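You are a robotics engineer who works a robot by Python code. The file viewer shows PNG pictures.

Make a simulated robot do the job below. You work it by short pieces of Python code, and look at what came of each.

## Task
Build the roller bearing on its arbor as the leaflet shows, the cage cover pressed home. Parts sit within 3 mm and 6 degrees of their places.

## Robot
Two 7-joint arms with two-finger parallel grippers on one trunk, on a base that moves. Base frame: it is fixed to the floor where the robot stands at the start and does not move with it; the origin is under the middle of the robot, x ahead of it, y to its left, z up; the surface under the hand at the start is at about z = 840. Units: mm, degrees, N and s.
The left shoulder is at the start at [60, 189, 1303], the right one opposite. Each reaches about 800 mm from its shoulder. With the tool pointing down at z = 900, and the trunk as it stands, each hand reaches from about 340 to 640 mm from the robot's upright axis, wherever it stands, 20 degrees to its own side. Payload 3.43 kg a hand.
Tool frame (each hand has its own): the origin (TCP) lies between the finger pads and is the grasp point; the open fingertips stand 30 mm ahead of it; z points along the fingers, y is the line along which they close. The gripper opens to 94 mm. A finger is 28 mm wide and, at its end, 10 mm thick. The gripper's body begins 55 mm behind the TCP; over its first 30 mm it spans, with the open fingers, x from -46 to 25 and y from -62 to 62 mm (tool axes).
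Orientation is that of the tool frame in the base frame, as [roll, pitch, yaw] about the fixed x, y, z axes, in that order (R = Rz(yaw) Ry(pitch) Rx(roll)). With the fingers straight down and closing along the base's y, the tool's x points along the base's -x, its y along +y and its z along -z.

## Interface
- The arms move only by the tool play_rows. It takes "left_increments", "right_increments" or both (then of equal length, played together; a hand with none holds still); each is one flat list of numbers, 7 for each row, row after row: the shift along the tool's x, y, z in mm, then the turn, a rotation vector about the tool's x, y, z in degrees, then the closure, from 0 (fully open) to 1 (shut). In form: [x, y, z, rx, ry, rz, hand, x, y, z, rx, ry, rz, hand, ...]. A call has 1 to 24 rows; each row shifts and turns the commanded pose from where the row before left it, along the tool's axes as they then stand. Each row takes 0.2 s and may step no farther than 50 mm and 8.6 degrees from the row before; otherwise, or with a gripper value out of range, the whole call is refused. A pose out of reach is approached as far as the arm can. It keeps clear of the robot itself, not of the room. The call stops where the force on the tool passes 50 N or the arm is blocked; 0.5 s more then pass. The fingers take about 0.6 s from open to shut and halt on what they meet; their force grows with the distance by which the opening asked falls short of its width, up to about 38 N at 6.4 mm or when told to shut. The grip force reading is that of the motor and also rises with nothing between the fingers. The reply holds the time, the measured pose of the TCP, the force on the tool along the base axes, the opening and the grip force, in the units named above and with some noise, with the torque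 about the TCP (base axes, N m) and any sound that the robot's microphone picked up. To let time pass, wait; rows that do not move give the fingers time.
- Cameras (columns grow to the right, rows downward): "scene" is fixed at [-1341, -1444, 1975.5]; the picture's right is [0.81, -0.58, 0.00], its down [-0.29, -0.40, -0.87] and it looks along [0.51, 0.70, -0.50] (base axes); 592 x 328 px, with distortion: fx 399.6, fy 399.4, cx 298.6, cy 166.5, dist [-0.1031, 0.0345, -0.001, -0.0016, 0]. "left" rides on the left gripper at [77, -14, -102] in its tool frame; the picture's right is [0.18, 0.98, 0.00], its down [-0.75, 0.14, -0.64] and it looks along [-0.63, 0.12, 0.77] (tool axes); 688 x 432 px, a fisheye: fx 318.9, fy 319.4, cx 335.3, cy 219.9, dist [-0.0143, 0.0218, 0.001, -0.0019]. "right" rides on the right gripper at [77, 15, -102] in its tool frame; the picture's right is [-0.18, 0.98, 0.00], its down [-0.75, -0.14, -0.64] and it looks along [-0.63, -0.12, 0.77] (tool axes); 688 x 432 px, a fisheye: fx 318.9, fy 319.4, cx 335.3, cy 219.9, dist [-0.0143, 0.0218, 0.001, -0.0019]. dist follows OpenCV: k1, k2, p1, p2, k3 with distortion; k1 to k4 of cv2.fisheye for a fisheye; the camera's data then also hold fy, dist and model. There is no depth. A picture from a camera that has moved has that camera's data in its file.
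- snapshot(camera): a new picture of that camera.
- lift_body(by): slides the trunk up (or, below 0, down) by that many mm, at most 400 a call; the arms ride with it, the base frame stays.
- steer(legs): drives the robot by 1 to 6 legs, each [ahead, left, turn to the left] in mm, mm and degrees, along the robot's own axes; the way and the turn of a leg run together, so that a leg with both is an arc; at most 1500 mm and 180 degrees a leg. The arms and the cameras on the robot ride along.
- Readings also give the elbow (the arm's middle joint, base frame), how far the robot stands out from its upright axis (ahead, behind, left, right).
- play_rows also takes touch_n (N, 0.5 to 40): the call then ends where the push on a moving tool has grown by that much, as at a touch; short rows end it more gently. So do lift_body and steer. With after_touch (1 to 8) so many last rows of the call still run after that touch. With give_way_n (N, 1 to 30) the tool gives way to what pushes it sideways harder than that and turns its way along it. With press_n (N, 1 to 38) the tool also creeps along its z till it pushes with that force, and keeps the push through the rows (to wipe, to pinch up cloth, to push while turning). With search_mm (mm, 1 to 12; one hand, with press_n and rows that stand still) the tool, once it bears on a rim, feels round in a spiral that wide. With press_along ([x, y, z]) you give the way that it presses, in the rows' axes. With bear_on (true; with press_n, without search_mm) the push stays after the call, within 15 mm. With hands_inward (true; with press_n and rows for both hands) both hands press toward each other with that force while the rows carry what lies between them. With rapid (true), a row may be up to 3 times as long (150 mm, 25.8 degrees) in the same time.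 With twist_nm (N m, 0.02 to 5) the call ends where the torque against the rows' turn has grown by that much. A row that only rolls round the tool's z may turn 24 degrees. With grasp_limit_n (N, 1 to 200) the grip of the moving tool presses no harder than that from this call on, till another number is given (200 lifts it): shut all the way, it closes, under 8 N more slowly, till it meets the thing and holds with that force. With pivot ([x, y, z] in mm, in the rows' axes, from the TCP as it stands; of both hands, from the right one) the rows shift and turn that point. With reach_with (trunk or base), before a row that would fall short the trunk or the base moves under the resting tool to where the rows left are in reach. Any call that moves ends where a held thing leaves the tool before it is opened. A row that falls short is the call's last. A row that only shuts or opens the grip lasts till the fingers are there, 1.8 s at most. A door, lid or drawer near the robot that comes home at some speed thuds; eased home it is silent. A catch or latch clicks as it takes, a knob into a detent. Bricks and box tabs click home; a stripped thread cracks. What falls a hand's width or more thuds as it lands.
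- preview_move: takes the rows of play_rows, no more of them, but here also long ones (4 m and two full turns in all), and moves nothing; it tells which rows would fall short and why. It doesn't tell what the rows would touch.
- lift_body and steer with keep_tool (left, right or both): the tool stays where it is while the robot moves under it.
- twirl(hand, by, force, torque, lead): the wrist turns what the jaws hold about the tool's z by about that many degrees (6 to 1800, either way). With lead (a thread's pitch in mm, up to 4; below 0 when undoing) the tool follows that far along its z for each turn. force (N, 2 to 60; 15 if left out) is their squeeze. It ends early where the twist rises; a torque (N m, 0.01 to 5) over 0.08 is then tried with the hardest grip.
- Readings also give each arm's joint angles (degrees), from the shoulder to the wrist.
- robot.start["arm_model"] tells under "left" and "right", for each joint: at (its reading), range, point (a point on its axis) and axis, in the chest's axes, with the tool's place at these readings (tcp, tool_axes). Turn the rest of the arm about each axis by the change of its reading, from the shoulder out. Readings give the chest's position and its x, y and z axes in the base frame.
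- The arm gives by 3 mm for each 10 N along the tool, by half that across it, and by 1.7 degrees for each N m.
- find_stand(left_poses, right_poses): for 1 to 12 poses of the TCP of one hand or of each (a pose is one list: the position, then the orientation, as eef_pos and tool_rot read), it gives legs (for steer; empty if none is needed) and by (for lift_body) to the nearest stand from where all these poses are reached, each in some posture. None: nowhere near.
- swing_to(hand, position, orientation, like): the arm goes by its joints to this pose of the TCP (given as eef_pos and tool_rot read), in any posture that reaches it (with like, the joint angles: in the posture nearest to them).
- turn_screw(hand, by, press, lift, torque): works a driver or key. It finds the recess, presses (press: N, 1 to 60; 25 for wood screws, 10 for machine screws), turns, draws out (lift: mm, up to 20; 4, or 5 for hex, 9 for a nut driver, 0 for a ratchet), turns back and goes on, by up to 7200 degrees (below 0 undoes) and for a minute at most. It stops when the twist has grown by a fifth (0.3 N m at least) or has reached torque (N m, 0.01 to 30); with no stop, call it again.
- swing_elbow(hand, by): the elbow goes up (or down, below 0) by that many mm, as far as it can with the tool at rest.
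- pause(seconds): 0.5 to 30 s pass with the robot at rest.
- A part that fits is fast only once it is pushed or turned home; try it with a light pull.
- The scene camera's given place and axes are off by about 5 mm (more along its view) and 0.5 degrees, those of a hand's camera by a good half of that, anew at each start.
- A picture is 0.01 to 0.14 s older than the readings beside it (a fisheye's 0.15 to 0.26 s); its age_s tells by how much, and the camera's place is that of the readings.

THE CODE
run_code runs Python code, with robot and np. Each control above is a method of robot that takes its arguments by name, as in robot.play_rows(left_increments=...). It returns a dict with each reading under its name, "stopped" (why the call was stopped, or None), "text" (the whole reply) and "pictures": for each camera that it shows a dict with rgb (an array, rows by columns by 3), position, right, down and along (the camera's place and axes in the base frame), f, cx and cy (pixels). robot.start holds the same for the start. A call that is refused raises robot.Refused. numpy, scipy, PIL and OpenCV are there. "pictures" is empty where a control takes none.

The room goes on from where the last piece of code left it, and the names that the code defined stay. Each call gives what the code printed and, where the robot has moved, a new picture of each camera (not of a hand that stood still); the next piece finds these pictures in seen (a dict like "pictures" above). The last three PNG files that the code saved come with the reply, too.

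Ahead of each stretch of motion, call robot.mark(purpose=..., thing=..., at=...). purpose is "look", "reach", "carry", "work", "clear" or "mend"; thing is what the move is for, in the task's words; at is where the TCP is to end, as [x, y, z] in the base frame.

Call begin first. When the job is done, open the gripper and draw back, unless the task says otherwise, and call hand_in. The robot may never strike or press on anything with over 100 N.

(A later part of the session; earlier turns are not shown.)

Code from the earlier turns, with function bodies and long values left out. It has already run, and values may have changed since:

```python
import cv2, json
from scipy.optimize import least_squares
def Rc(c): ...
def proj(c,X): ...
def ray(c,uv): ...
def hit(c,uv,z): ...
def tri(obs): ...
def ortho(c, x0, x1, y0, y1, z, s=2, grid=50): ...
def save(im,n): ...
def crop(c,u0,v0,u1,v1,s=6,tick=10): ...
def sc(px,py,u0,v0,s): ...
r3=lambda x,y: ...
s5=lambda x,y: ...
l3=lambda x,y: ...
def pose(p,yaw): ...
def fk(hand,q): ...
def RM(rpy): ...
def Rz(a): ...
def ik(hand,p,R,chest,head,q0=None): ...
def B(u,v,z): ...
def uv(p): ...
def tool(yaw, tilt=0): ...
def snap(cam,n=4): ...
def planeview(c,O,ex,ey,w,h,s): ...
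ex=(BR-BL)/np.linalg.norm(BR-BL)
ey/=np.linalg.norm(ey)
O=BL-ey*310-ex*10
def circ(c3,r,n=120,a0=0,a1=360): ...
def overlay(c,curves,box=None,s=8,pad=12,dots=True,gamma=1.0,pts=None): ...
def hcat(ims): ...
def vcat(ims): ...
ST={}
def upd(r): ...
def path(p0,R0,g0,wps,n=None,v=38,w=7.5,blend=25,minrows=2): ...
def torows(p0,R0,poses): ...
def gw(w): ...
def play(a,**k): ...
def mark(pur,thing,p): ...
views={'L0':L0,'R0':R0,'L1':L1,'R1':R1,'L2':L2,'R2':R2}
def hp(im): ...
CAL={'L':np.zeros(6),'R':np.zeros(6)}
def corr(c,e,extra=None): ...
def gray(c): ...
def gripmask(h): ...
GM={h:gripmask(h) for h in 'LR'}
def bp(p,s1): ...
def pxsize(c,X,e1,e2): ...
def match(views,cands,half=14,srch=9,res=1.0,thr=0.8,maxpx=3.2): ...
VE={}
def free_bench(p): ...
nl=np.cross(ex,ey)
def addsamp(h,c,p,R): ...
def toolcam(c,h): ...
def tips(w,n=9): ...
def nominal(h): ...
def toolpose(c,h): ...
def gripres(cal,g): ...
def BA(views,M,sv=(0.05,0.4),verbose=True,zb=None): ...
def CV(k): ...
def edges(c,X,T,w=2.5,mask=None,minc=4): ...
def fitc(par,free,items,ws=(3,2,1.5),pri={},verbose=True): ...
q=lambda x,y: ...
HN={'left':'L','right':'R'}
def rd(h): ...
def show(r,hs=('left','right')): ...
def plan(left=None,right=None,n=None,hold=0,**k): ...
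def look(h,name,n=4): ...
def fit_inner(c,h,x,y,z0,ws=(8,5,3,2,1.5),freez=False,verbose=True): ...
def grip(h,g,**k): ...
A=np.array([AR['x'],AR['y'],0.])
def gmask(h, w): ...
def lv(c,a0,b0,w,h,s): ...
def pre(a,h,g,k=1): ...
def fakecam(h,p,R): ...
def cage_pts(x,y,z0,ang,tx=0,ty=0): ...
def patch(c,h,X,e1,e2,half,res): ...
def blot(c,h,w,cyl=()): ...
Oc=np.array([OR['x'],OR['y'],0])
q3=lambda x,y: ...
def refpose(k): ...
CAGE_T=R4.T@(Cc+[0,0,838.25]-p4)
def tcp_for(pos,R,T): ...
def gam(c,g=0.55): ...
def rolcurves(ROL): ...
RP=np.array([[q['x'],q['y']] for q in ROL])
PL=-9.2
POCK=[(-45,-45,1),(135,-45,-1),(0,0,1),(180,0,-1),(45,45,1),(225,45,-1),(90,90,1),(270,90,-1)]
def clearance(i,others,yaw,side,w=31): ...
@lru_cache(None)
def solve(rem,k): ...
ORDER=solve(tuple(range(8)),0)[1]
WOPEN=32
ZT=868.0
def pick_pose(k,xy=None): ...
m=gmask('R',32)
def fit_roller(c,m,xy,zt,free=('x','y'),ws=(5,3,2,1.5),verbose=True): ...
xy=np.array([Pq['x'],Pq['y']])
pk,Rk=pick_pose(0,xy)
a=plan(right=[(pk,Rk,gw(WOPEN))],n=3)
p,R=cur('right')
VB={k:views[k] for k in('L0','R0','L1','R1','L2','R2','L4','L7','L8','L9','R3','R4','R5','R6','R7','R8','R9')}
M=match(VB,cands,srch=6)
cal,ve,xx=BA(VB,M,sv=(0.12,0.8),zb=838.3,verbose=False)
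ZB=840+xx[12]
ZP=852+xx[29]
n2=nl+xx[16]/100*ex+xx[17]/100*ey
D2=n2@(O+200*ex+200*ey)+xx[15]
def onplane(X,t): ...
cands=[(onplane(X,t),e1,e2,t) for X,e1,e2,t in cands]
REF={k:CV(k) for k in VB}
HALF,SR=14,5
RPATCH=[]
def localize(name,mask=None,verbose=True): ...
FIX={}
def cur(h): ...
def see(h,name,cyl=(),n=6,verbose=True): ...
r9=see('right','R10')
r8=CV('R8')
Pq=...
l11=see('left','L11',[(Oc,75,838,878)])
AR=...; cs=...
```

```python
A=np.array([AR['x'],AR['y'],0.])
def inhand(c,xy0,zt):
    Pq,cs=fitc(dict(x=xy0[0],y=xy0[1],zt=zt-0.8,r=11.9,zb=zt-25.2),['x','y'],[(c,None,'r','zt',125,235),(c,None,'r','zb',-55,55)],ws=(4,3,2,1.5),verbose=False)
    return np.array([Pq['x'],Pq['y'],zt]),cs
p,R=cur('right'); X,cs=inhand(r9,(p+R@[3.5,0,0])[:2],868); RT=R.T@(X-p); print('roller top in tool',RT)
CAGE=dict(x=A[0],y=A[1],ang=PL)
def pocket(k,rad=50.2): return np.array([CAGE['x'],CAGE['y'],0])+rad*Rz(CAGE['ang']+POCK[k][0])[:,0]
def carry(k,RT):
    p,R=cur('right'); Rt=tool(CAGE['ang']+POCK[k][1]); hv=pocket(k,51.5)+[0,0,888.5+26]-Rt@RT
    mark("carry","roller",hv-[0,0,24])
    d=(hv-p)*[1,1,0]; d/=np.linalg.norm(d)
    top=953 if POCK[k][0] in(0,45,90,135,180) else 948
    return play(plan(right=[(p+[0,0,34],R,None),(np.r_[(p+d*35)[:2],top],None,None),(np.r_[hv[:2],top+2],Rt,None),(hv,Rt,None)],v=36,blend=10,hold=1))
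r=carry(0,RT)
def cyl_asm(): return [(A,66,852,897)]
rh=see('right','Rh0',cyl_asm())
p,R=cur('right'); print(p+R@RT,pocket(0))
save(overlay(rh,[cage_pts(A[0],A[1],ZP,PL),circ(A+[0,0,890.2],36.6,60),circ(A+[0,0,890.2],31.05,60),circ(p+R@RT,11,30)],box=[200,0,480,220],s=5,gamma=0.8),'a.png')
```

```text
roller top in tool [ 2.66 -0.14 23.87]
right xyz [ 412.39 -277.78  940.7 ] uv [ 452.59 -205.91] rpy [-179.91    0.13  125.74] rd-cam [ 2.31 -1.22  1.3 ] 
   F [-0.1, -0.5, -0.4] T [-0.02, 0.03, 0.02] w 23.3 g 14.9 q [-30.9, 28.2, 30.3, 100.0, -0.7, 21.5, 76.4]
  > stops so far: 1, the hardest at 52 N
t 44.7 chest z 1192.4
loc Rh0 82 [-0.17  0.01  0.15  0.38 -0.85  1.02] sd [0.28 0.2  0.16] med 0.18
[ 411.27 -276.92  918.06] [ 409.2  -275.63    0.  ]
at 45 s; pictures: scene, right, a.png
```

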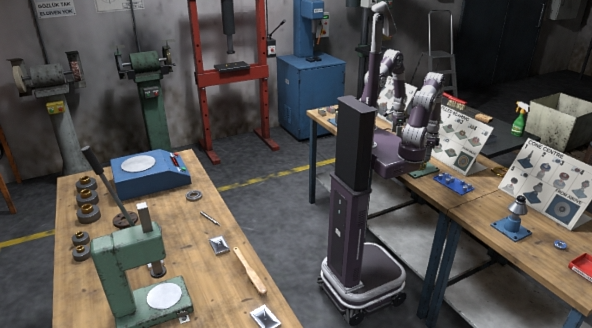

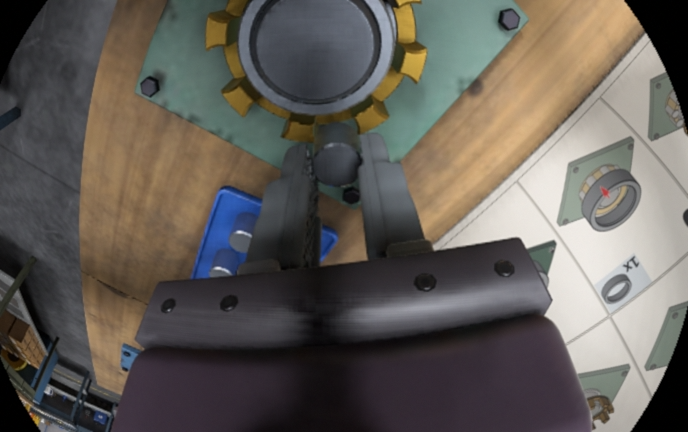

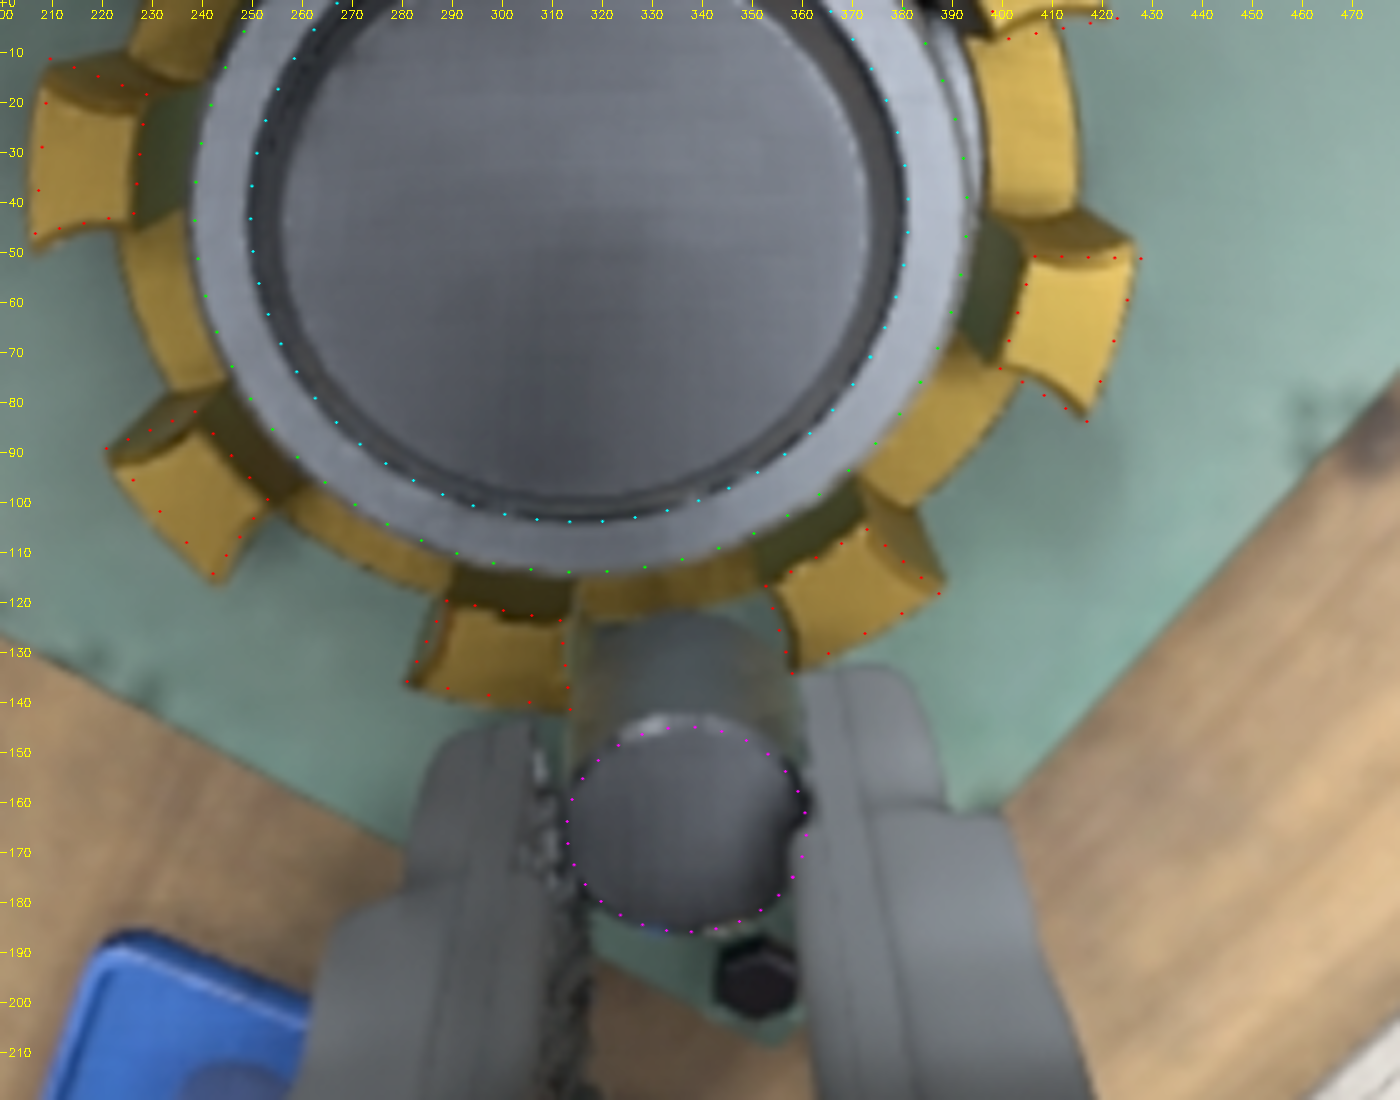

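```python
def cage_model(Pq):
    X=[];T=[];K=[]
    for k in range(8):
        a0=Pq['ang']+45*k
        for rr,span in((Pq['ro'],7),(Pq['ri'],4.5)):
            a=np.radians(a0+22.5+np.linspace(-span,span,5)); D=np.stack([np.cos(a),np.sin(a),0*a],1)
            X.append(rr*D);T.append(np.stack([-D[:,1],D[:,0],0*a],1));K+=[0 if rr==Pq['ro'] else 1]*5
        for s in(-1,1):
            b=np.radians(a0+s*np.linspace(80,112,6)); D=np.stack([np.cos(b),np.sin(b),0*b],1)
            X.append(50.2*Rz(a0)[:,0]+Pq['rp']*D);T.append(np.stack([-D[:,1],D[:,0],0*b],1));K+=[2]*6
    return np.concatenate(X)+[Pq['x'],Pq['y'],Pq['z']],np.concatenate(T),np.array(K)
CM=dict(x=A[0],y=A[1],z=884.0,ang=PL,ro=55.8,ri=45.0,rp=13.3)
def fit_cage(cams,free=('x','y','ang'),ws=(2.5,2,1.5),P0_=None,verbose=True):
    Pq=dict(P0_ or CM)
    for w in ws:
        X,T,K=cage_model(Pq); E=[edges(c,X,T,w,m) for c,m in cams]
        def f(x):
            Q=dict(Pq);Q.update(zip(free,x)); X=cage_model(Q)[0]
            r=np.concatenate([((proj(c,X)-e[0])*e[1]).sum(1)[e[2]] for (c,m),e in zip(cams,E)])/0.4
            return np.sign(r)*np.sqrt(np.log1p(r*r))
        s=least_squares(f,[Pq[k] for k in free]); Pq.update(zip(free,s.x))
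    if verbose: print('cage',{k:round(float(Pq[k]),2) for k in Pq},len(s.fun),round(float(np.median(abs(s.fun))*0.4),2))
    return Pq
def held_mask(c,RT,w=24):
    p,R=cur('right'); t=p+R@RT; return blot(c,'R',w,[(t,13,t[2]-27,t[2])])
def ring_mask(c,m):
    m=m.copy(); X=np.r_[circ(A+[0,0,890],38.5,40),circ(A+[0,0,896.4],28,40)]; cv2.fillConvexPoly(m,cv2.convexHull(proj(c,X).astype(np.int32)),0); return m
mh=ring_mask(rh,held_mask(rh,RT)); ml=ring_mask(l11,GM['L'])
CM=fit_cage([(rh,mh),(l11,ml)],free=('x','y','z','ang','ro','ri','rp'))
fit_cage([(rh,mh)]);fit_cage([(l11,ml)])
def fit_irtop(c,m,free=('x','y'),verbose=True,a=(-180,180)):
    return fitc(dict(x=A[0],y=A[1],zt=890.2,ri=31.05,ro=36.9),list(free),[(c,m,'ri','zt',*a),(c,m,'ro','zt',*a)],ws=(2.5,2,1.5),verbose=verbose)
Qi,cs=fit_irtop(rh,held_mask(rh,RT),('x','y','ri','ro'))
save(overlay(rh,[cage_model(CM)[0]]+cs,box=[200,0,440,190],s=5,gamma=0.8),'a.png')
r=upd(robot.pause(seconds=0.5)); show(r,['right'])
rh=see('right','Rh0',cyl_asm()); p,R=cur('right'); print(p,p+R@RT)
```

```text
cage {'x': 379.47, 'y': -235.77, 'z': 884.09, 'ang': -8.05, 'ro': 55.45, 'ri': 44.76, 'rp': 13.77} 232 0.16
cage {'x': 379.48, 'y': -235.77, 'z': 884.09, 'ang': -8.05, 'ro': 55.45, 'ri': 44.76, 'rp': 13.77} 98 0.12
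cage {'x': 379.41, 'y': -235.79, 'z': 884.09, 'ang': -8.06, 'ro': 55.45, 'ri': 44.76, 'rp': 13.77} 134 0.18
{'x': 379.58, 'y': -235.1, 'zt': 890.2, 'ri': 31.24, 'ro': 36.46}
  n,med,mad [(88, -0.0, 0.08), (79, -0.0, 0.18)]
right xyz [ 412.23 -277.61  940.83] uv [ 452.39 -205.77] rpy [-179.9     0.16  125.75] rd-cam [ 2.37 -1.29  1.37] 
   F [-0.6, -0.1, -1.1] T [-0.01, -0.03, 0.0] w 23.3 g 15.0 q [-30.9, 28.2, 30.3, 100.0, -0.7, 21.5, 76.4]
  > stops so far: 1, the hardest at 52 N
t 45.2 chest z 1192.4
loc Rh0 98 [-0.06 -0.08  0.13  0.45 -1.45 -0.16] sd [0.27 0.18 0.16] med 0.19
[ 412.98 -279.09  940.79] [ 411.35 -277.11  916.91]
at 45 s; pictures: scene, a.png
```

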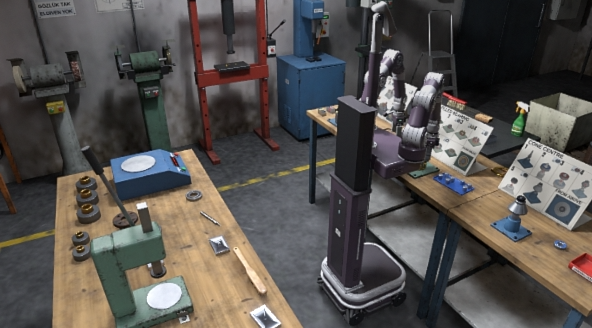

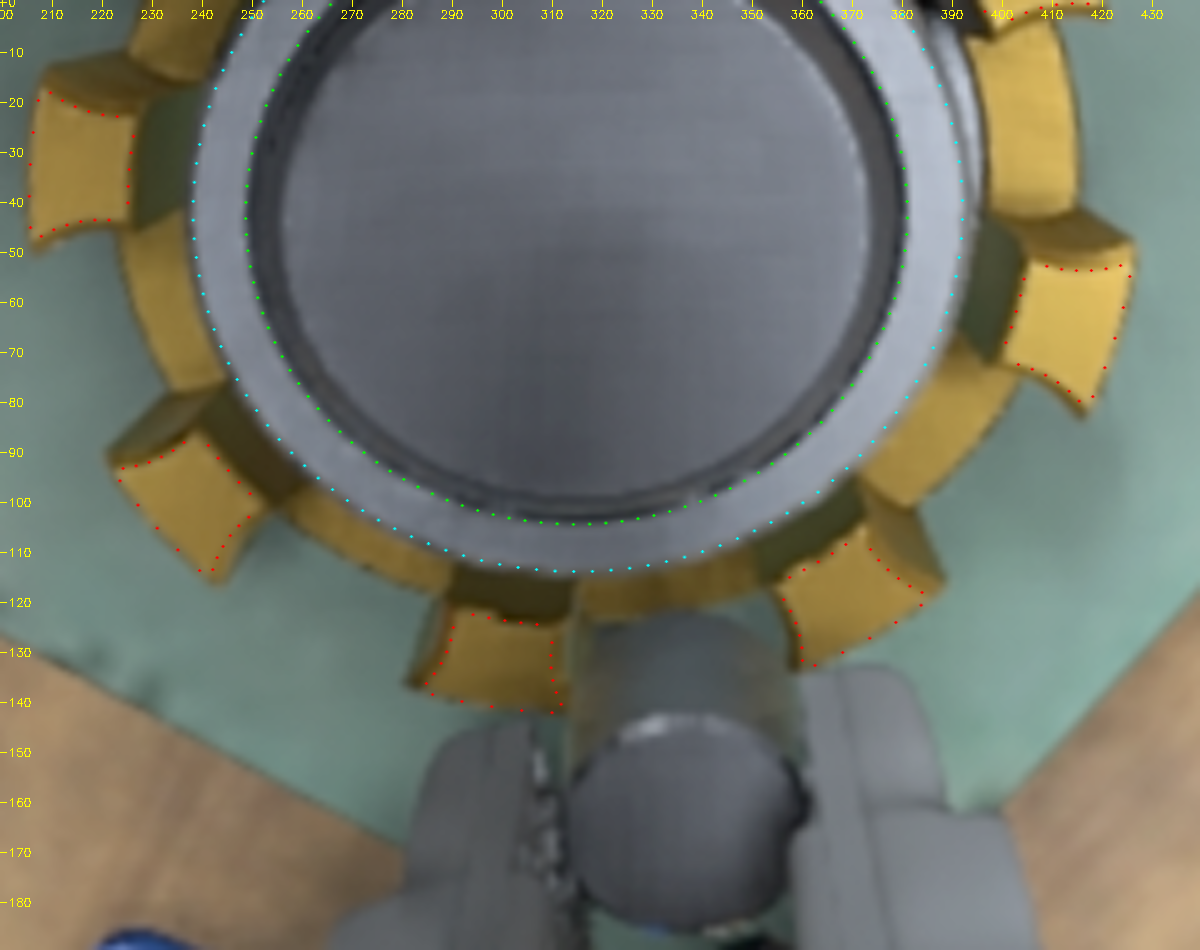

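```python
CAGE.update(x=CM['x'],y=CM['y'],ang=CM['ang'])
def insert(k,RT,rad=50.6,zend=913.8):
    p,R=cur('right'); Rt=tool(CAGE['ang']+POCK[k][1]); t=pocket(k,rad)-Rt@RT; t[2]=zend
    print('lateral correction',(t-p)[:2])
    mark("carry","roller",t)
    return play(plan(right=[(np.r_[t[:2],p[2]-2.5],Rt,None),(t,Rt,None)],v=5,blend=1.5,hold=1),touch_n=4)
r=insert(0,RT)
ri=see('right','Ri0',cyl_asm()); p,R=cur('right'); print(p,p+R@RT)
li=snap('left',6); views['L12']=li; VE['L12']=VE['L11']; li=CV('L12')
save(hcat([overlay(ri,[circ(p+R@RT,11,30)],box=[250,60,430,220],s=5,gamma=0.8),crop(li,20,100,165,260,5)]),'a.png')
```

```text
lateral correction [-1.38  0.84]
STOPPED: stopped in row 8 (right hand): the force on the tool changed by as much as was asked; the commanded pose now lies on the row's line, as far along as the tool got
right xyz [ 411.63 -278.94  915.42] uv [ 452.02 -207.18] rpy [179.92  -0.42 126.69] rd-cam [ 0.87 -0.56  0.88] 
   F [0.6, -0.1, -0.7] T [-0.05, 0.01, -0.02] w 23.3 g 15.2 q [-30.7, 31.7, 31.7, 98.2, 1.2, 18.2, 73.6]
  > stops so far: 1, the hardest at 52 N
  > stopped in row 8 (right hand): the force on the tool changed by as much as was asked; the commanded pose now lies on the row's line, as far along as the tool got
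t 47.3 chest z 1192.4
loc Ri0 81 [-0.01 -0.01  0.02  0.3  -0.01  0.11] sd [0.27 0.18 0.16] med 0.18
[ 411.97 -278.97  915.55] [ 410.19 -276.76  891.7 ]
at 47 s; pictures: scene, right, a.png
```

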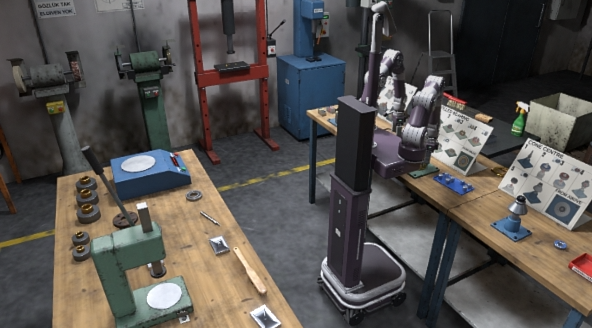

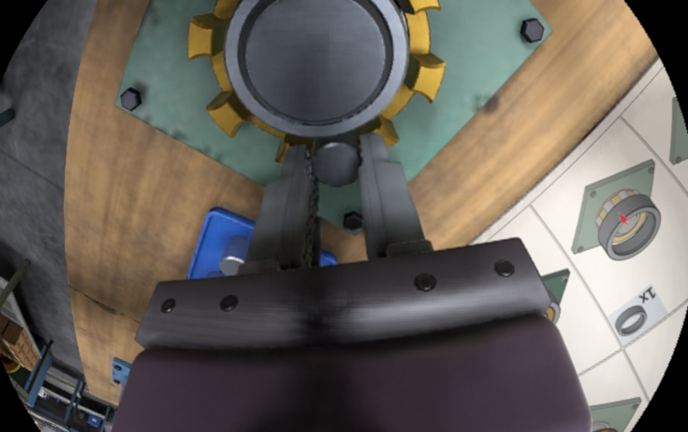

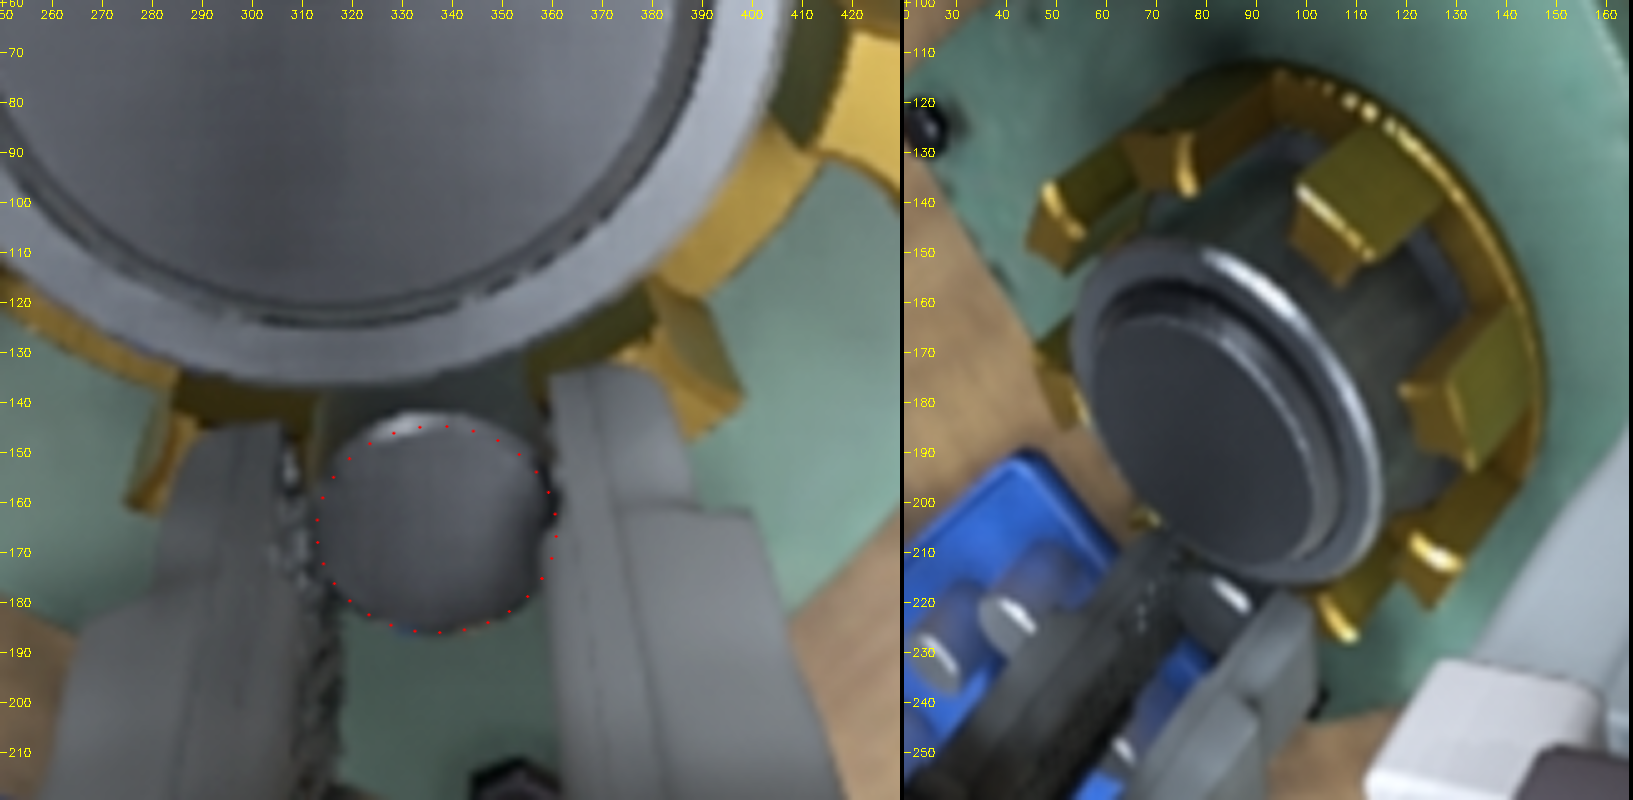

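```python
mark("clear","roller",cur('right')[0]+[0,0,25])
r=grip('right',gw(WOPEN))
ri=see('right','Rj0',cyl_asm())
Pq,cs=fitc(dict(x=pocket(0)[0],y=pocket(0)[1],zt=882.7,r=11.9),['x','y'],[(ri,gmask('R',32),'r','zt',95,265)],ws=(4,3,2))
print(np.hypot(Pq['x']-A[0],Pq['y']-A[1]))
li=snap('left',6); views['L12']=li; li=CV('L12')
save(hcat([overlay(ri,[circ([Pq['x'],Pq['y'],883.5],11,30)],box=[250,60,430,220],s=5,gamma=0.8),overlay(li,[circ([Pq['x'],Pq['y'],883.5],11,30)],box=[20,100,165,260],s=5)]),'a.png')
```

```text
right xyz [ 411.51 -279.36  915.32] uv [ 451.97 -207.61] rpy [179.95  -0.42 126.71] rd-cam [ 0.79 -0.54  0.98] 
   F [0.4, 0.5, 2.5] T [-0.01, -0.01, 0.03] w 32.4 g 0.0 q [-30.7, 31.7, 31.8, 98.3, 1.2, 18.2, 73.5]
  > stops so far: 1, the hardest at 52 N
t 48.4 chest z 1192.4
loc Rj0 80 [-0.03 -0.04  0.02  0.4   0.59  0.48] sd [0.27 0.18 0.16] med 0.18
{'x': 409.48, 'y': -275.96, 'zt': 882.7, 'r': 11.9}
  n,med,mad [(46, 0.06, 0.61)]
50.629659884947856
at 48 s; pictures: scene, right, a.png
```

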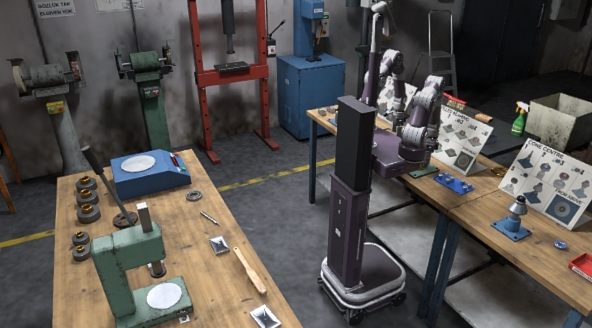

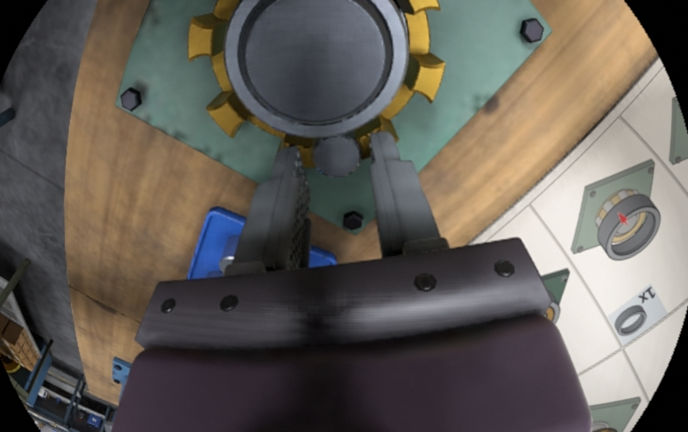

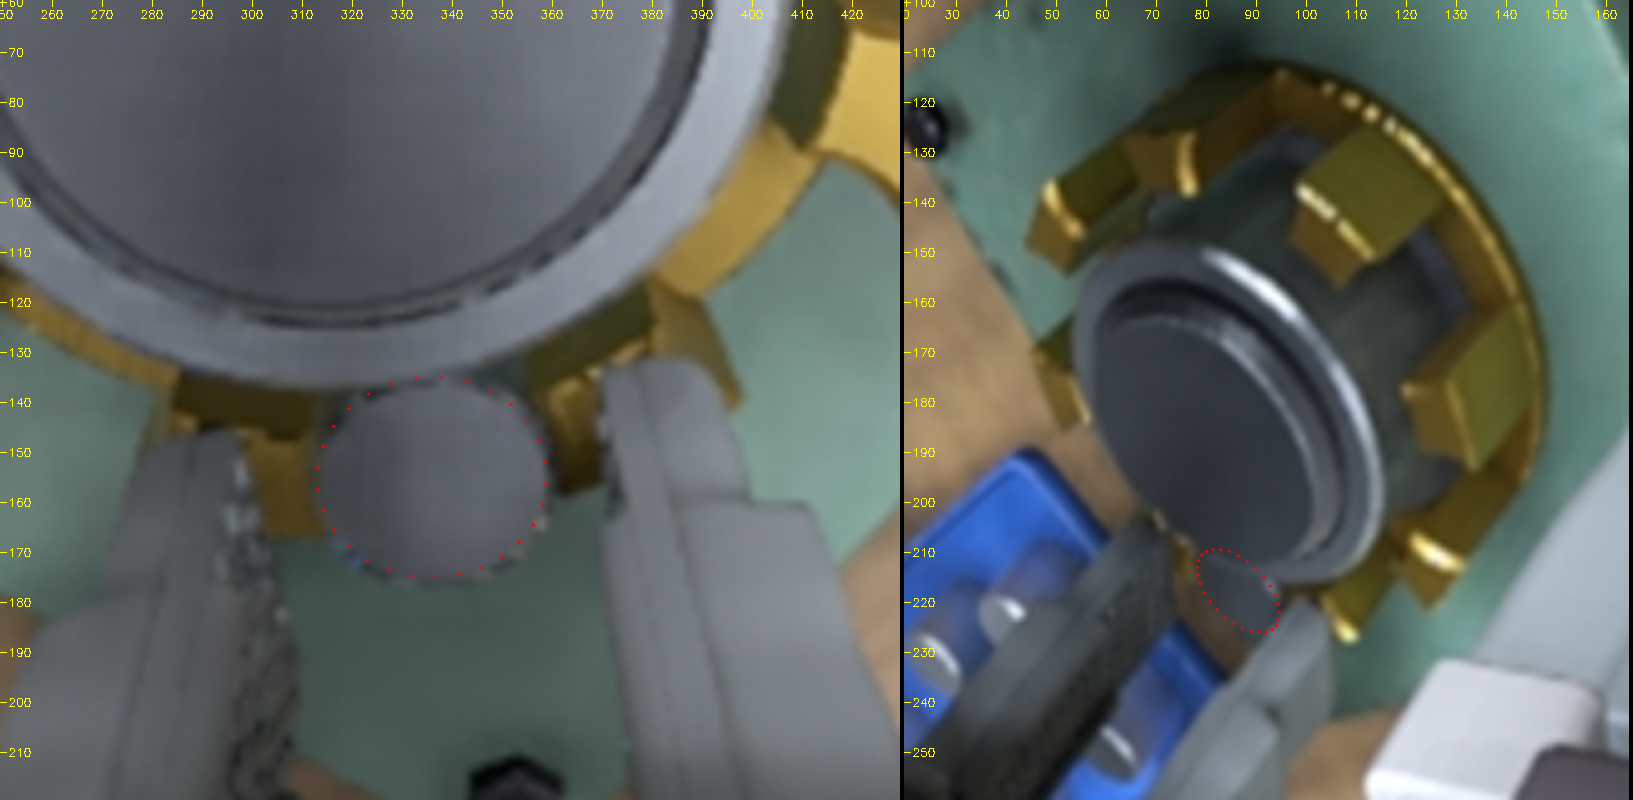

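```python
OFF=3.8
PLACED=[0]
def asm_mask(c,m):
    m=ring_mask(c,m)
    for k in PLACED:
        t=pocket(k,50.6); X=np.r_[circ(t+[0,0,883.5],12.6,20),circ(t+[0,0,884],12.6,20)]; cv2.fillConvexPoly(m,cv2.convexHull(proj(c,X).astype(np.int32)),0)
    return m
def quiet(fn,*a,**k):
    import io,contextlib
    b=io.StringIO()
    with contextlib.redirect_stdout(b): out=fn(*a,**k)
    return out
def to_roller(k):
    p,R=cur('right'); pk,Rk=pick_pose(k); mark("reach","roller",pk)
    d=(pk-p)*[1,1,0]; d/=np.linalg.norm(d)
    prev=POCK[k-1][0]; top=938 if prev in(45,90,135,180) else 932
    r=quiet(play,plan(right=[(np.r_[p[:2],top],R,gw(WOPEN)),(np.r_[(pk-d*12)[:2],top-8],Rk,None),(pk+[0,0,13],Rk,None)],v=36,blend=9,hold=1))
    assert not r['stopped'],r['stopped']
    c=see('right','Rp%d'%k,verbose=False); i=ORDER[k][0]
    Pq,cs=fit_roller(c,gmask('R',WOPEN),RP[i],ZT,ws=(6,4,3,2,1.5))
    xy=np.array([Pq['x'],Pq['y']]); print('roller',i,xy,'shift',xy-RP[i],'hand z',cur('right')[0][2])
    IM.append(overlay(c,cs,box=[270,80,410,210],s=3)); assert np.linalg.norm(xy-RP[i])<3
    return xy
def take(k,xy):
    pk,Rk=pick_pose(k,xy); mark("reach","roller",pk)
    a=plan(right=[(pk,Rk,gw(WOPEN))],n=3); a['right_increments']+=[0,0,0,0,0,0,gw(20.5)]
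    r=quiet(play,a); assert not r['stopped'],r['stopped']
    c=see('right','Rg%d'%k,verbose=False); p,R=cur('right')
    X,cs=inhand(c,(p+R@[OFF*POCK[k][2],0,0])[:2],ZT); RT=R.T@(X-p); print('held',ST['right_width'],ST['right_finger_force'],'top in tool',RT)
    IM.append(overlay(c,cs,box=[270,80,410,210],s=3))
    assert 22<ST['right_width']<24.6 and abs(RT[1])<1 and 1.8<RT[0]*POCK[k][2]<6 and 21<RT[2]<25.7
    return RT
def bring(k,RT):
    r=quiet(carry,k,RT); assert not r['stopped'],r['stopped']
    c=see('right','Rh%d'%k,cyl_asm(),verbose=False); p,R=cur('right'); t=p+R@RT
    X,cs=inhand(c,t[:2],t[2]); print('hover top',t,'in-hand check',X-t,'w',ST['right_width'])
    Q=fit_cage([(c,asm_mask(c,held_mask(c,RT)))],P0_=dict(CM,**CAGE))
    IM.append(overlay(c,[cage_model(Q)[0]]+cs,box=[200,20,480,250],s=3,gamma=0.75))
    assert np.linalg.norm((X-t)[:2])<1.0 and ST['right_width']>22
    assert np.hypot(Q['x']-A[0],Q['y']-A[1])<2.2 and abs(Q['ang']-CAGE['ang'])<2
    CAGE.update(x=Q['x'],y=Q['y'],ang=Q['ang'])
def put(k,RT):
    r=quiet(insert,k,RT,50.4,913.5); c=see('right','Ri%d'%k,cyl_asm(),verbose=False); p,R=cur('right'); t=p+R@RT
    print('inserted: TCP z',round(p[2],1),'stop',bool(r['stopped']),'off pocket',(t-pocket(k,50.4))[:2],'F',ST['right_wrist_force'])
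    assert p[2]<917.5
    mark("clear","roller",p+[0,0,22]); quiet(grip,'right',gw(WOPEN))
    c=see('right','Rj%d'%k,cyl_asm(),verbose=False); PLACED.append(k)
    Pq,cs=fitc(dict(x=pocket(k)[0],y=pocket(k)[1],zt=883.5,r=11.0),['x','y'],[(c,gmask('R',WOPEN-2),'r','zt',-180,180)],ws=(3,2),verbose=False)
    print('seated radius',round(np.hypot(Pq['x']-A[0],Pq['y']-A[1]),1)); IM.append(overlay(c,cs,box=[250,80,430,230],s=3,gamma=0.75))
def cycle(k,fn='a.png'):
    global IM; IM=[]
    try:
        xy=to_roller(k); RT=take(k,xy); globals()['RT']=RT; bring(k,RT); put(k,RT)
    finally:
        if IM: save(hcat(IM),fn)
cycle(1)
```

```text
{'x': 385.84, 'y': -398.97, 'zt': 867.2, 'r': 11.9, 'zb': 842.8}
  n,med,mad [(56, -0.3, 0.3), (43, -0.29, 0.29)]
roller 0 [ 385.84 -398.97] shift [0.62 0.08] hand z 903.3865830982936
held 23.0 14.7 top in tool [-4.35 -0.21 23.39]
hover top [ 348.81 -194.71  914.07] in-hand check [ 0.03 -0.21  0.  ] w 23.0
cage {'x': 378.9, 'y': -234.6, 'z': 884.09, 'ang': -9.52, 'ro': 55.45, 'ri': 44.76, 'rp': 13.77} 10 0.2
inserted: TCP z 932.2 stop True off pocket [1.36 0.41] F [-0.3, 0.4, -0.5]
Traceback (most recent call last):
  File "code52", line 57, in <module>
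    cycle(1)
    ~~~~~^^^
  File "code52", line 54, in cycle
    xy=to_roller(k); RT=take(k,xy); globals()['RT']=RT; bring(k,RT); put(k,RT)
                                                                     ~~~^^^^^^
  File "code52", line 46, in put
    assert p[2]<917.5
           ^^^^^^^^^^
AssertionError
at 55 s; pictures: scene, right, a.png
```

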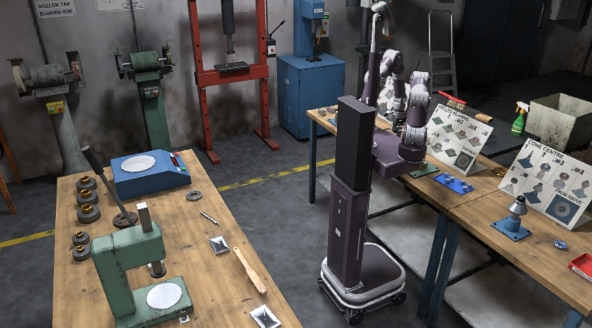

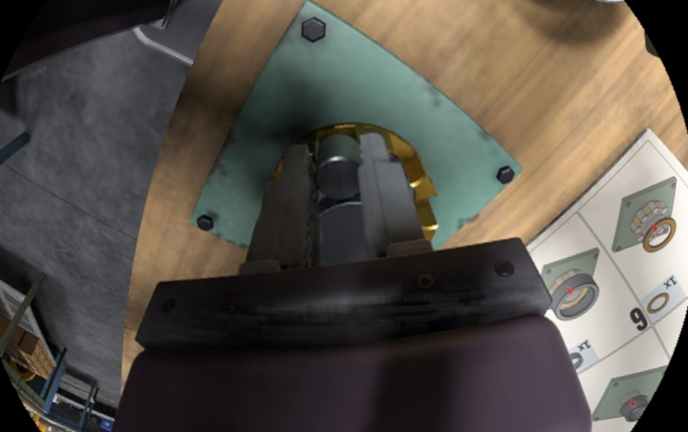

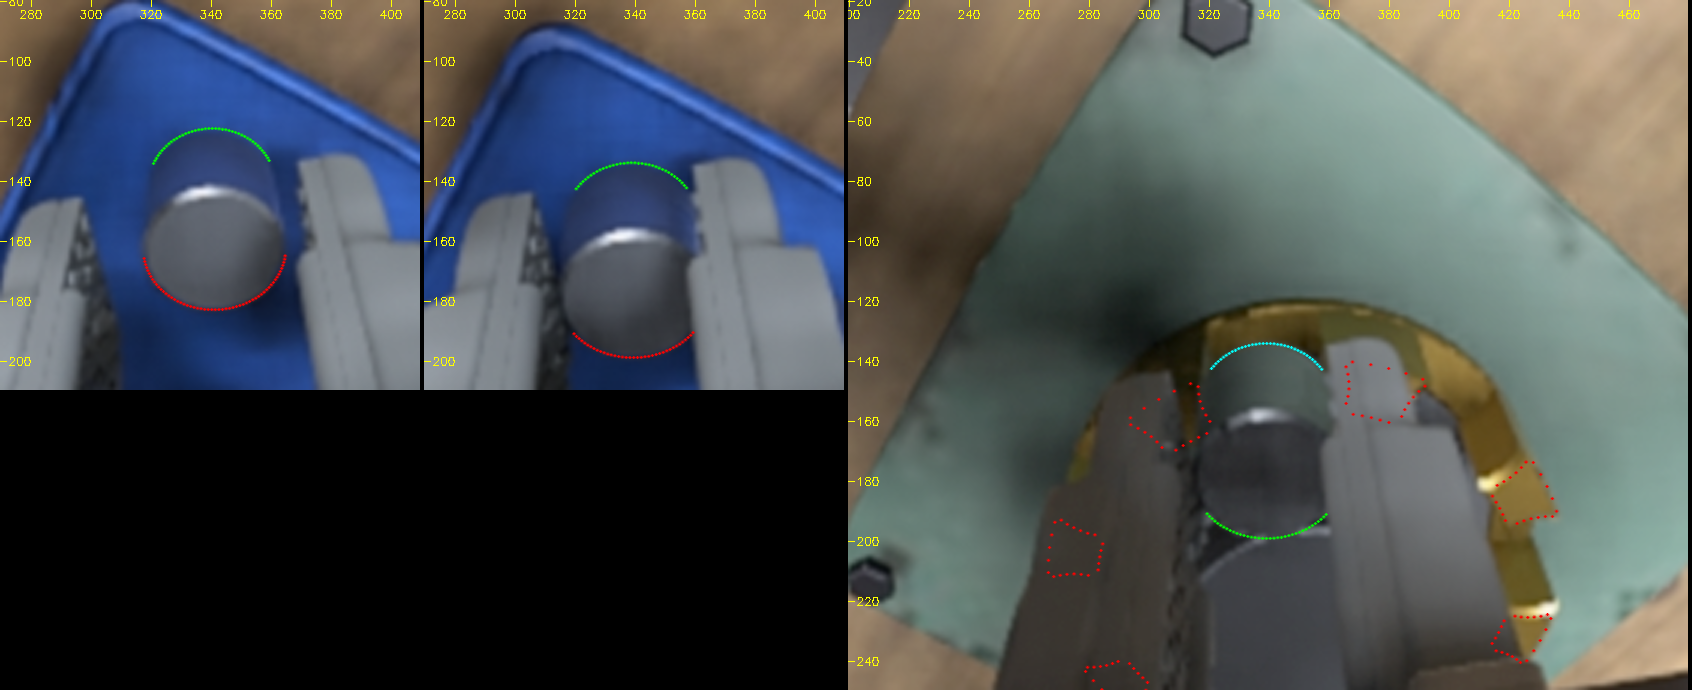

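```python
def leftview(n=6):
    views['L12']=snap('left',n); VE['L12']=VE['L11']; return CV('L12')
li=leftview(); p,R=cur('right'); t=p+R@RT
def hand_in_view(c,m,extra=()):
    p,R=cur('right'); w=ST['right_width']; m=m.copy()
    boxes=[[(-17,17),(-w/2-20,w/2+20),(-60,31)],[(-48,27),(-64,64),(-140,-53)]]
    for bx in boxes:
        X=np.array([[x,y,z] for x in np.linspace(*bx[0],3) for y in np.linspace(*bx[1],4) for z in np.linspace(*bx[2],4)])@R.T+p
        cv2.fillConvexPoly(m,cv2.convexHull(proj(c,X).astype(np.int32)),0)
    for X in extra: cv2.fillConvexPoly(m,cv2.convexHull(proj(c,X).astype(np.int32)),0)
    return m
ml=hand_in_view(li,asm_mask(li,GM['L']),[np.r_[circ(t,13,20),circ(t-[0,0,26],13,20)]])
Q=fit_cage([(li,ml)],P0_=CM)
c=CV('Ri1'); X,cs=inhand(c,t[:2],t[2]); print(t,X-t)
save(hcat([overlay(li,[cage_model(Q)[0],circ(t,11,30),circ(t-[0,0,25],12,30)],box=[35,100,165,230],s=6,gamma=.75),overlay(c,cs+[cage_model(Q)[0]],box=[270,110,440,240],s=5,gamma=.7)]),'a.png')
CAGE.update(x=Q['x'],y=Q['y'],ang=Q['ang']); print(t-pocket(1,50.4))
```

```text
cage {'x': 379.13, 'y': -235.75, 'z': 884.09, 'ang': -9.2, 'ro': 55.45, 'ri': 44.76, 'rp': 13.77} 56 0.23
[ 351.01 -193.15  908.81] [ 0.14 -0.01  0.  ]
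[  1.36   1.73 908.81]
at 55 s; pictures: a.png
```

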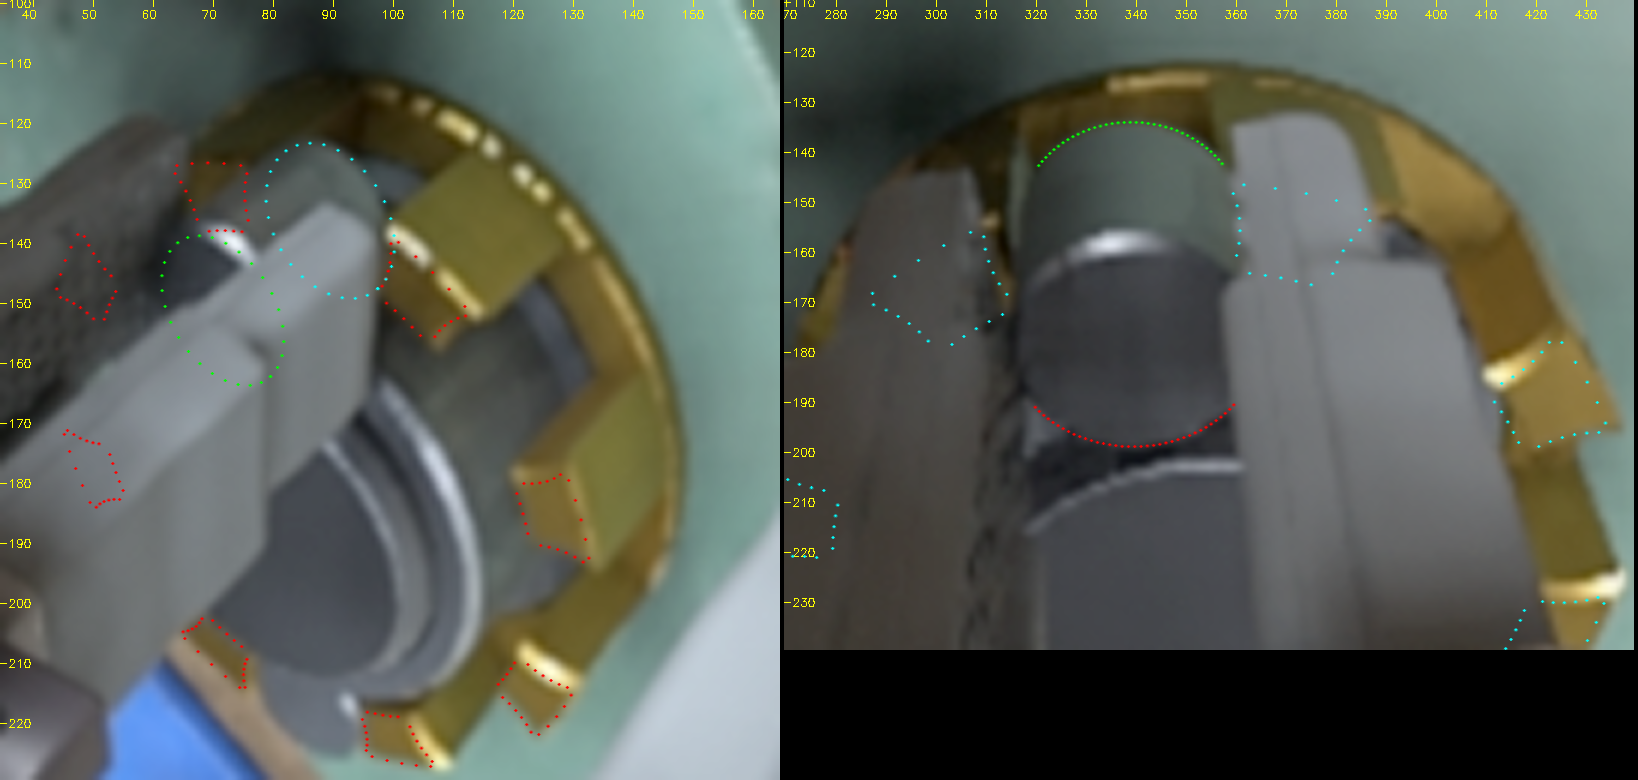

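```python
p,R=cur('right'); t=pocket(1,50.5)-R@RT; t[2]=913.5
mark("mend","roller",t)
r=play(plan(right=[(np.r_[t[:2],p[2]+0.5],R,None),(t,R,None)],v=4,blend=1,hold=1),touch_n=6)
c=see('right','Ri1',cyl_asm()); p,R=cur('right'); t=p+R@RT; print(p,t-pocket(1,50.4))
```

```text
STOPPED: stopped in row 8 (right hand): the force on the tool changed by as much as was asked; the commanded pose now lies on the row's line, as far along as the tool got
right xyz [ 346.93 -190.62  916.14] uv [ 373.63 -130.74] rpy [179.85  -0.17 125.16] rd-cam [-0.63 -1.58 -0.34] 
   F [-1.0, 0.3, 0.3] T [-0.02, 0.01, -0.03] w 23.0 g 14.8 q [-48.4, 29.7, 33.5, 100.3, 0.3, 16.3, 93.6]
  > stops so far: 1, the hardest at 52 N
  > stopped in row 8 (right hand): the force on the tool changed by as much as was asked; the commanded pose now lies on the row's line, as far along as the tool got
t 57.2 chest z 1192.5
loc Ri1 51 [-0.08  0.01  0.05 -0.31 -1.15 -0.59] sd [0.23 0.29 0.22] med 0.28
[ 346.67 -191.87  915.63] [ -0.64  -0.61 892.24]
at 57 s; pictures: scene, right
```

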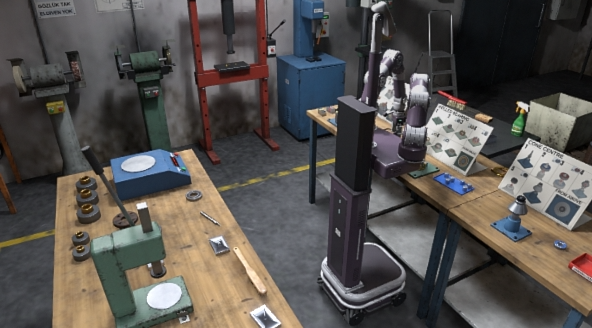

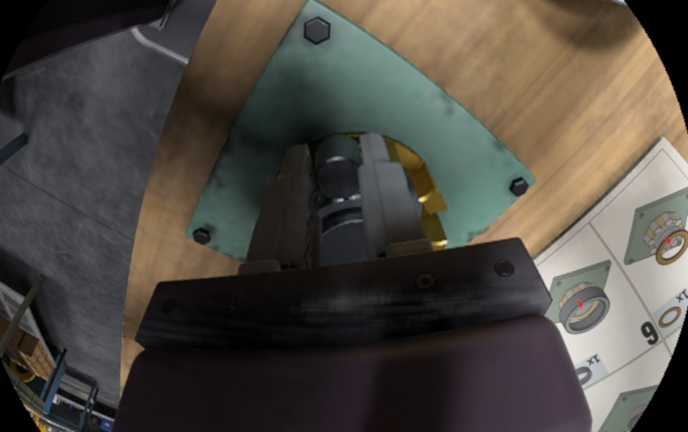

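```python
def release(k):
    p,R=cur('right'); mark("clear","roller",p+[0,0,22]); quiet(grip,'right',gw(WOPEN))
    c=see('right','Rj%d'%k,cyl_asm(),verbose=False); PLACED.append(k)
    Pq,cs=fitc(dict(x=pocket(k)[0],y=pocket(k)[1],zt=883.5,r=11.0),['x','y'],[(c,gmask('R',WOPEN-2),'r','zt',-180,180)],ws=(3,2),verbose=False)
    print('seated radius',round(np.hypot(Pq['x']-A[0],Pq['y']-A[1]),1)); IM.append(overlay(c,cs,box=[280,110,400,220],s=3,gamma=0.7))
def cage_left():
    li=leftview(); Q=fit_cage([(li,asm_mask(li,GM['L']))],P0_=dict(CM,**CAGE),ws=(3,2,1.5,1.5))
    IM.append(overlay(li,[cage_model(Q)[0]],box=[35,100,165,240],s=4,gamma=.75))
    assert np.hypot(Q['x']-A[0],Q['y']-A[1])<2.2 and abs(Q['ang']-CAGE['ang'])<2.5
    CAGE.update(x=Q['x'],y=Q['y'],ang=Q['ang'])
def bring(k,RT):
    cage_left()
    r=quiet(carry,k,RT); assert not r['stopped'],r['stopped']
    c=see('right','Rh%d'%k,cyl_asm(),verbose=False); p,R=cur('right'); t=p+R@RT
    X,cs=inhand(c,t[:2],t[2]); print('hover off',t-pocket(k,51.5),'in-hand check',X-t,'w',ST['right_width'])
    Q=dict(CM,**CAGE)
    if POCK[k][2]>0: Q2=fit_cage([(c,asm_mask(c,held_mask(c,RT)))],P0_=Q)
    IM.append(overlay(c,[cage_model(Q)[0]]+cs,box=[230,40,450,230],s=3,gamma=0.75))
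    assert np.linalg.norm((X-t)[:2])<1.0 and ST['right_width']>22
def insert(k,RT,rad=50.5,zend=913.8):
    p,R=cur('right'); t=pocket(k,rad)-R@RT; t[2]=zend
    mark("carry","roller",t)
    return play(plan(right=[(np.r_[t[:2],p[2]-2.5],R,None),(t,R,None)],v=5,blend=1.5),touch_n=6)
def put(k,RT):
    r=quiet(insert,k,RT); c=see('right','Ri%d'%k,cyl_asm(),verbose=False); p,R=cur('right'); t=p+R@RT
    print('inserted: TCP z',round(p[2],1),'stop',bool(r['stopped']),'off pocket',(t-pocket(k,50.4))[:2],'F',ST['right_wrist_force'])
    assert p[2]<917.5
    release(k)
IM=[]; release(1); save(hcat(IM),'b.png')
cycle(2)
```

```text
seated radius 50.0
{'x': 427.77, 'y': -407.91, 'zt': 867.2, 'r': 11.9, 'zb': 842.8}
  n,med,mad [(57, -0.26, 0.26), (39, -0.3, 0.3)]
roller 1 [ 427.77 -407.91] shift [ 0.07 -0.16] hand z 903.7843907091695
held 23.5 14.8 top in tool [ 2.89 -0.18 23.88]
cage {'x': 378.57, 'y': -235.48, 'z': 884.09, 'ang': -8.26, 'ro': 55.45, 'ri': 44.76, 'rp': 13.77} 121 0.18
hover off [  1.32  -1.12 915.65] in-hand check [-0.11  0.11  0.  ] w 23.5
cage {'x': 379.11, 'y': -234.95, 'z': 884.09, 'ang': -8.1, 'ro': 55.45, 'ri': 44.76, 'rp': 13.77} 86 0.16
inserted: TCP z 915.8 stop True off pocket [0.49 0.7 ] F [2.7, -1.0, 0.3]
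seated radius 50.1
at 67 s; pictures: scene, right, b.png
```

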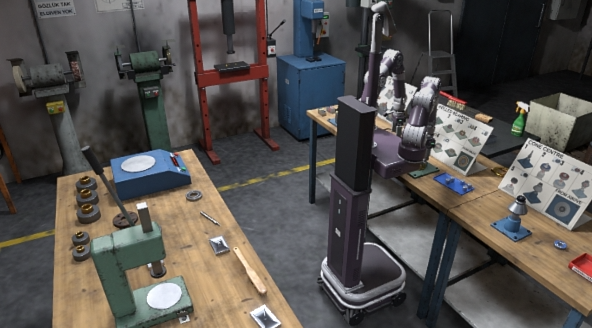

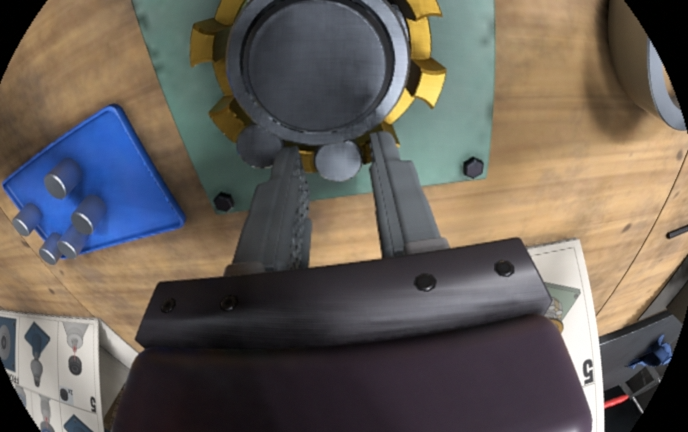

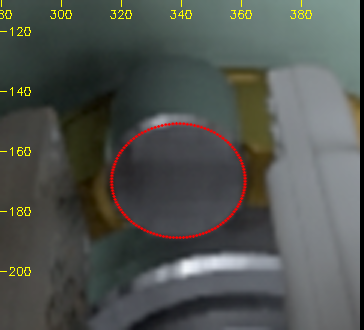

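```python
cycle(3,'c3.png')
save(hcat(IM),'d.png')
```

```text
{'x': 377.23, 'y': -451.98, 'zt': 867.2, 'r': 11.9, 'zb': 842.8}
  n,med,mad [(56, -0.11, 0.16), (24, -0.08, 0.23)]
roller 2 [ 377.23 -451.98] shift [0.52 0.09] hand z 904.790316446762
held 23.1 14.5 top in tool [-4.08 -0.18 22.42]
cage {'x': 378.25, 'y': -235.62, 'z': 884.09, 'ang': -8.21, 'ro': 55.45, 'ri': 44.76, 'rp': 13.77} 120 0.18
hover off [  0.45   0.02 917.86] in-hand check [-0.1  -0.17  0.  ] w 23.1
inserted: TCP z 915.8 stop True off pocket [0.61 0.25] F [0.5, -0.6, -0.5]
seated radius 50.5
at 75 s; pictures: scene, right
```

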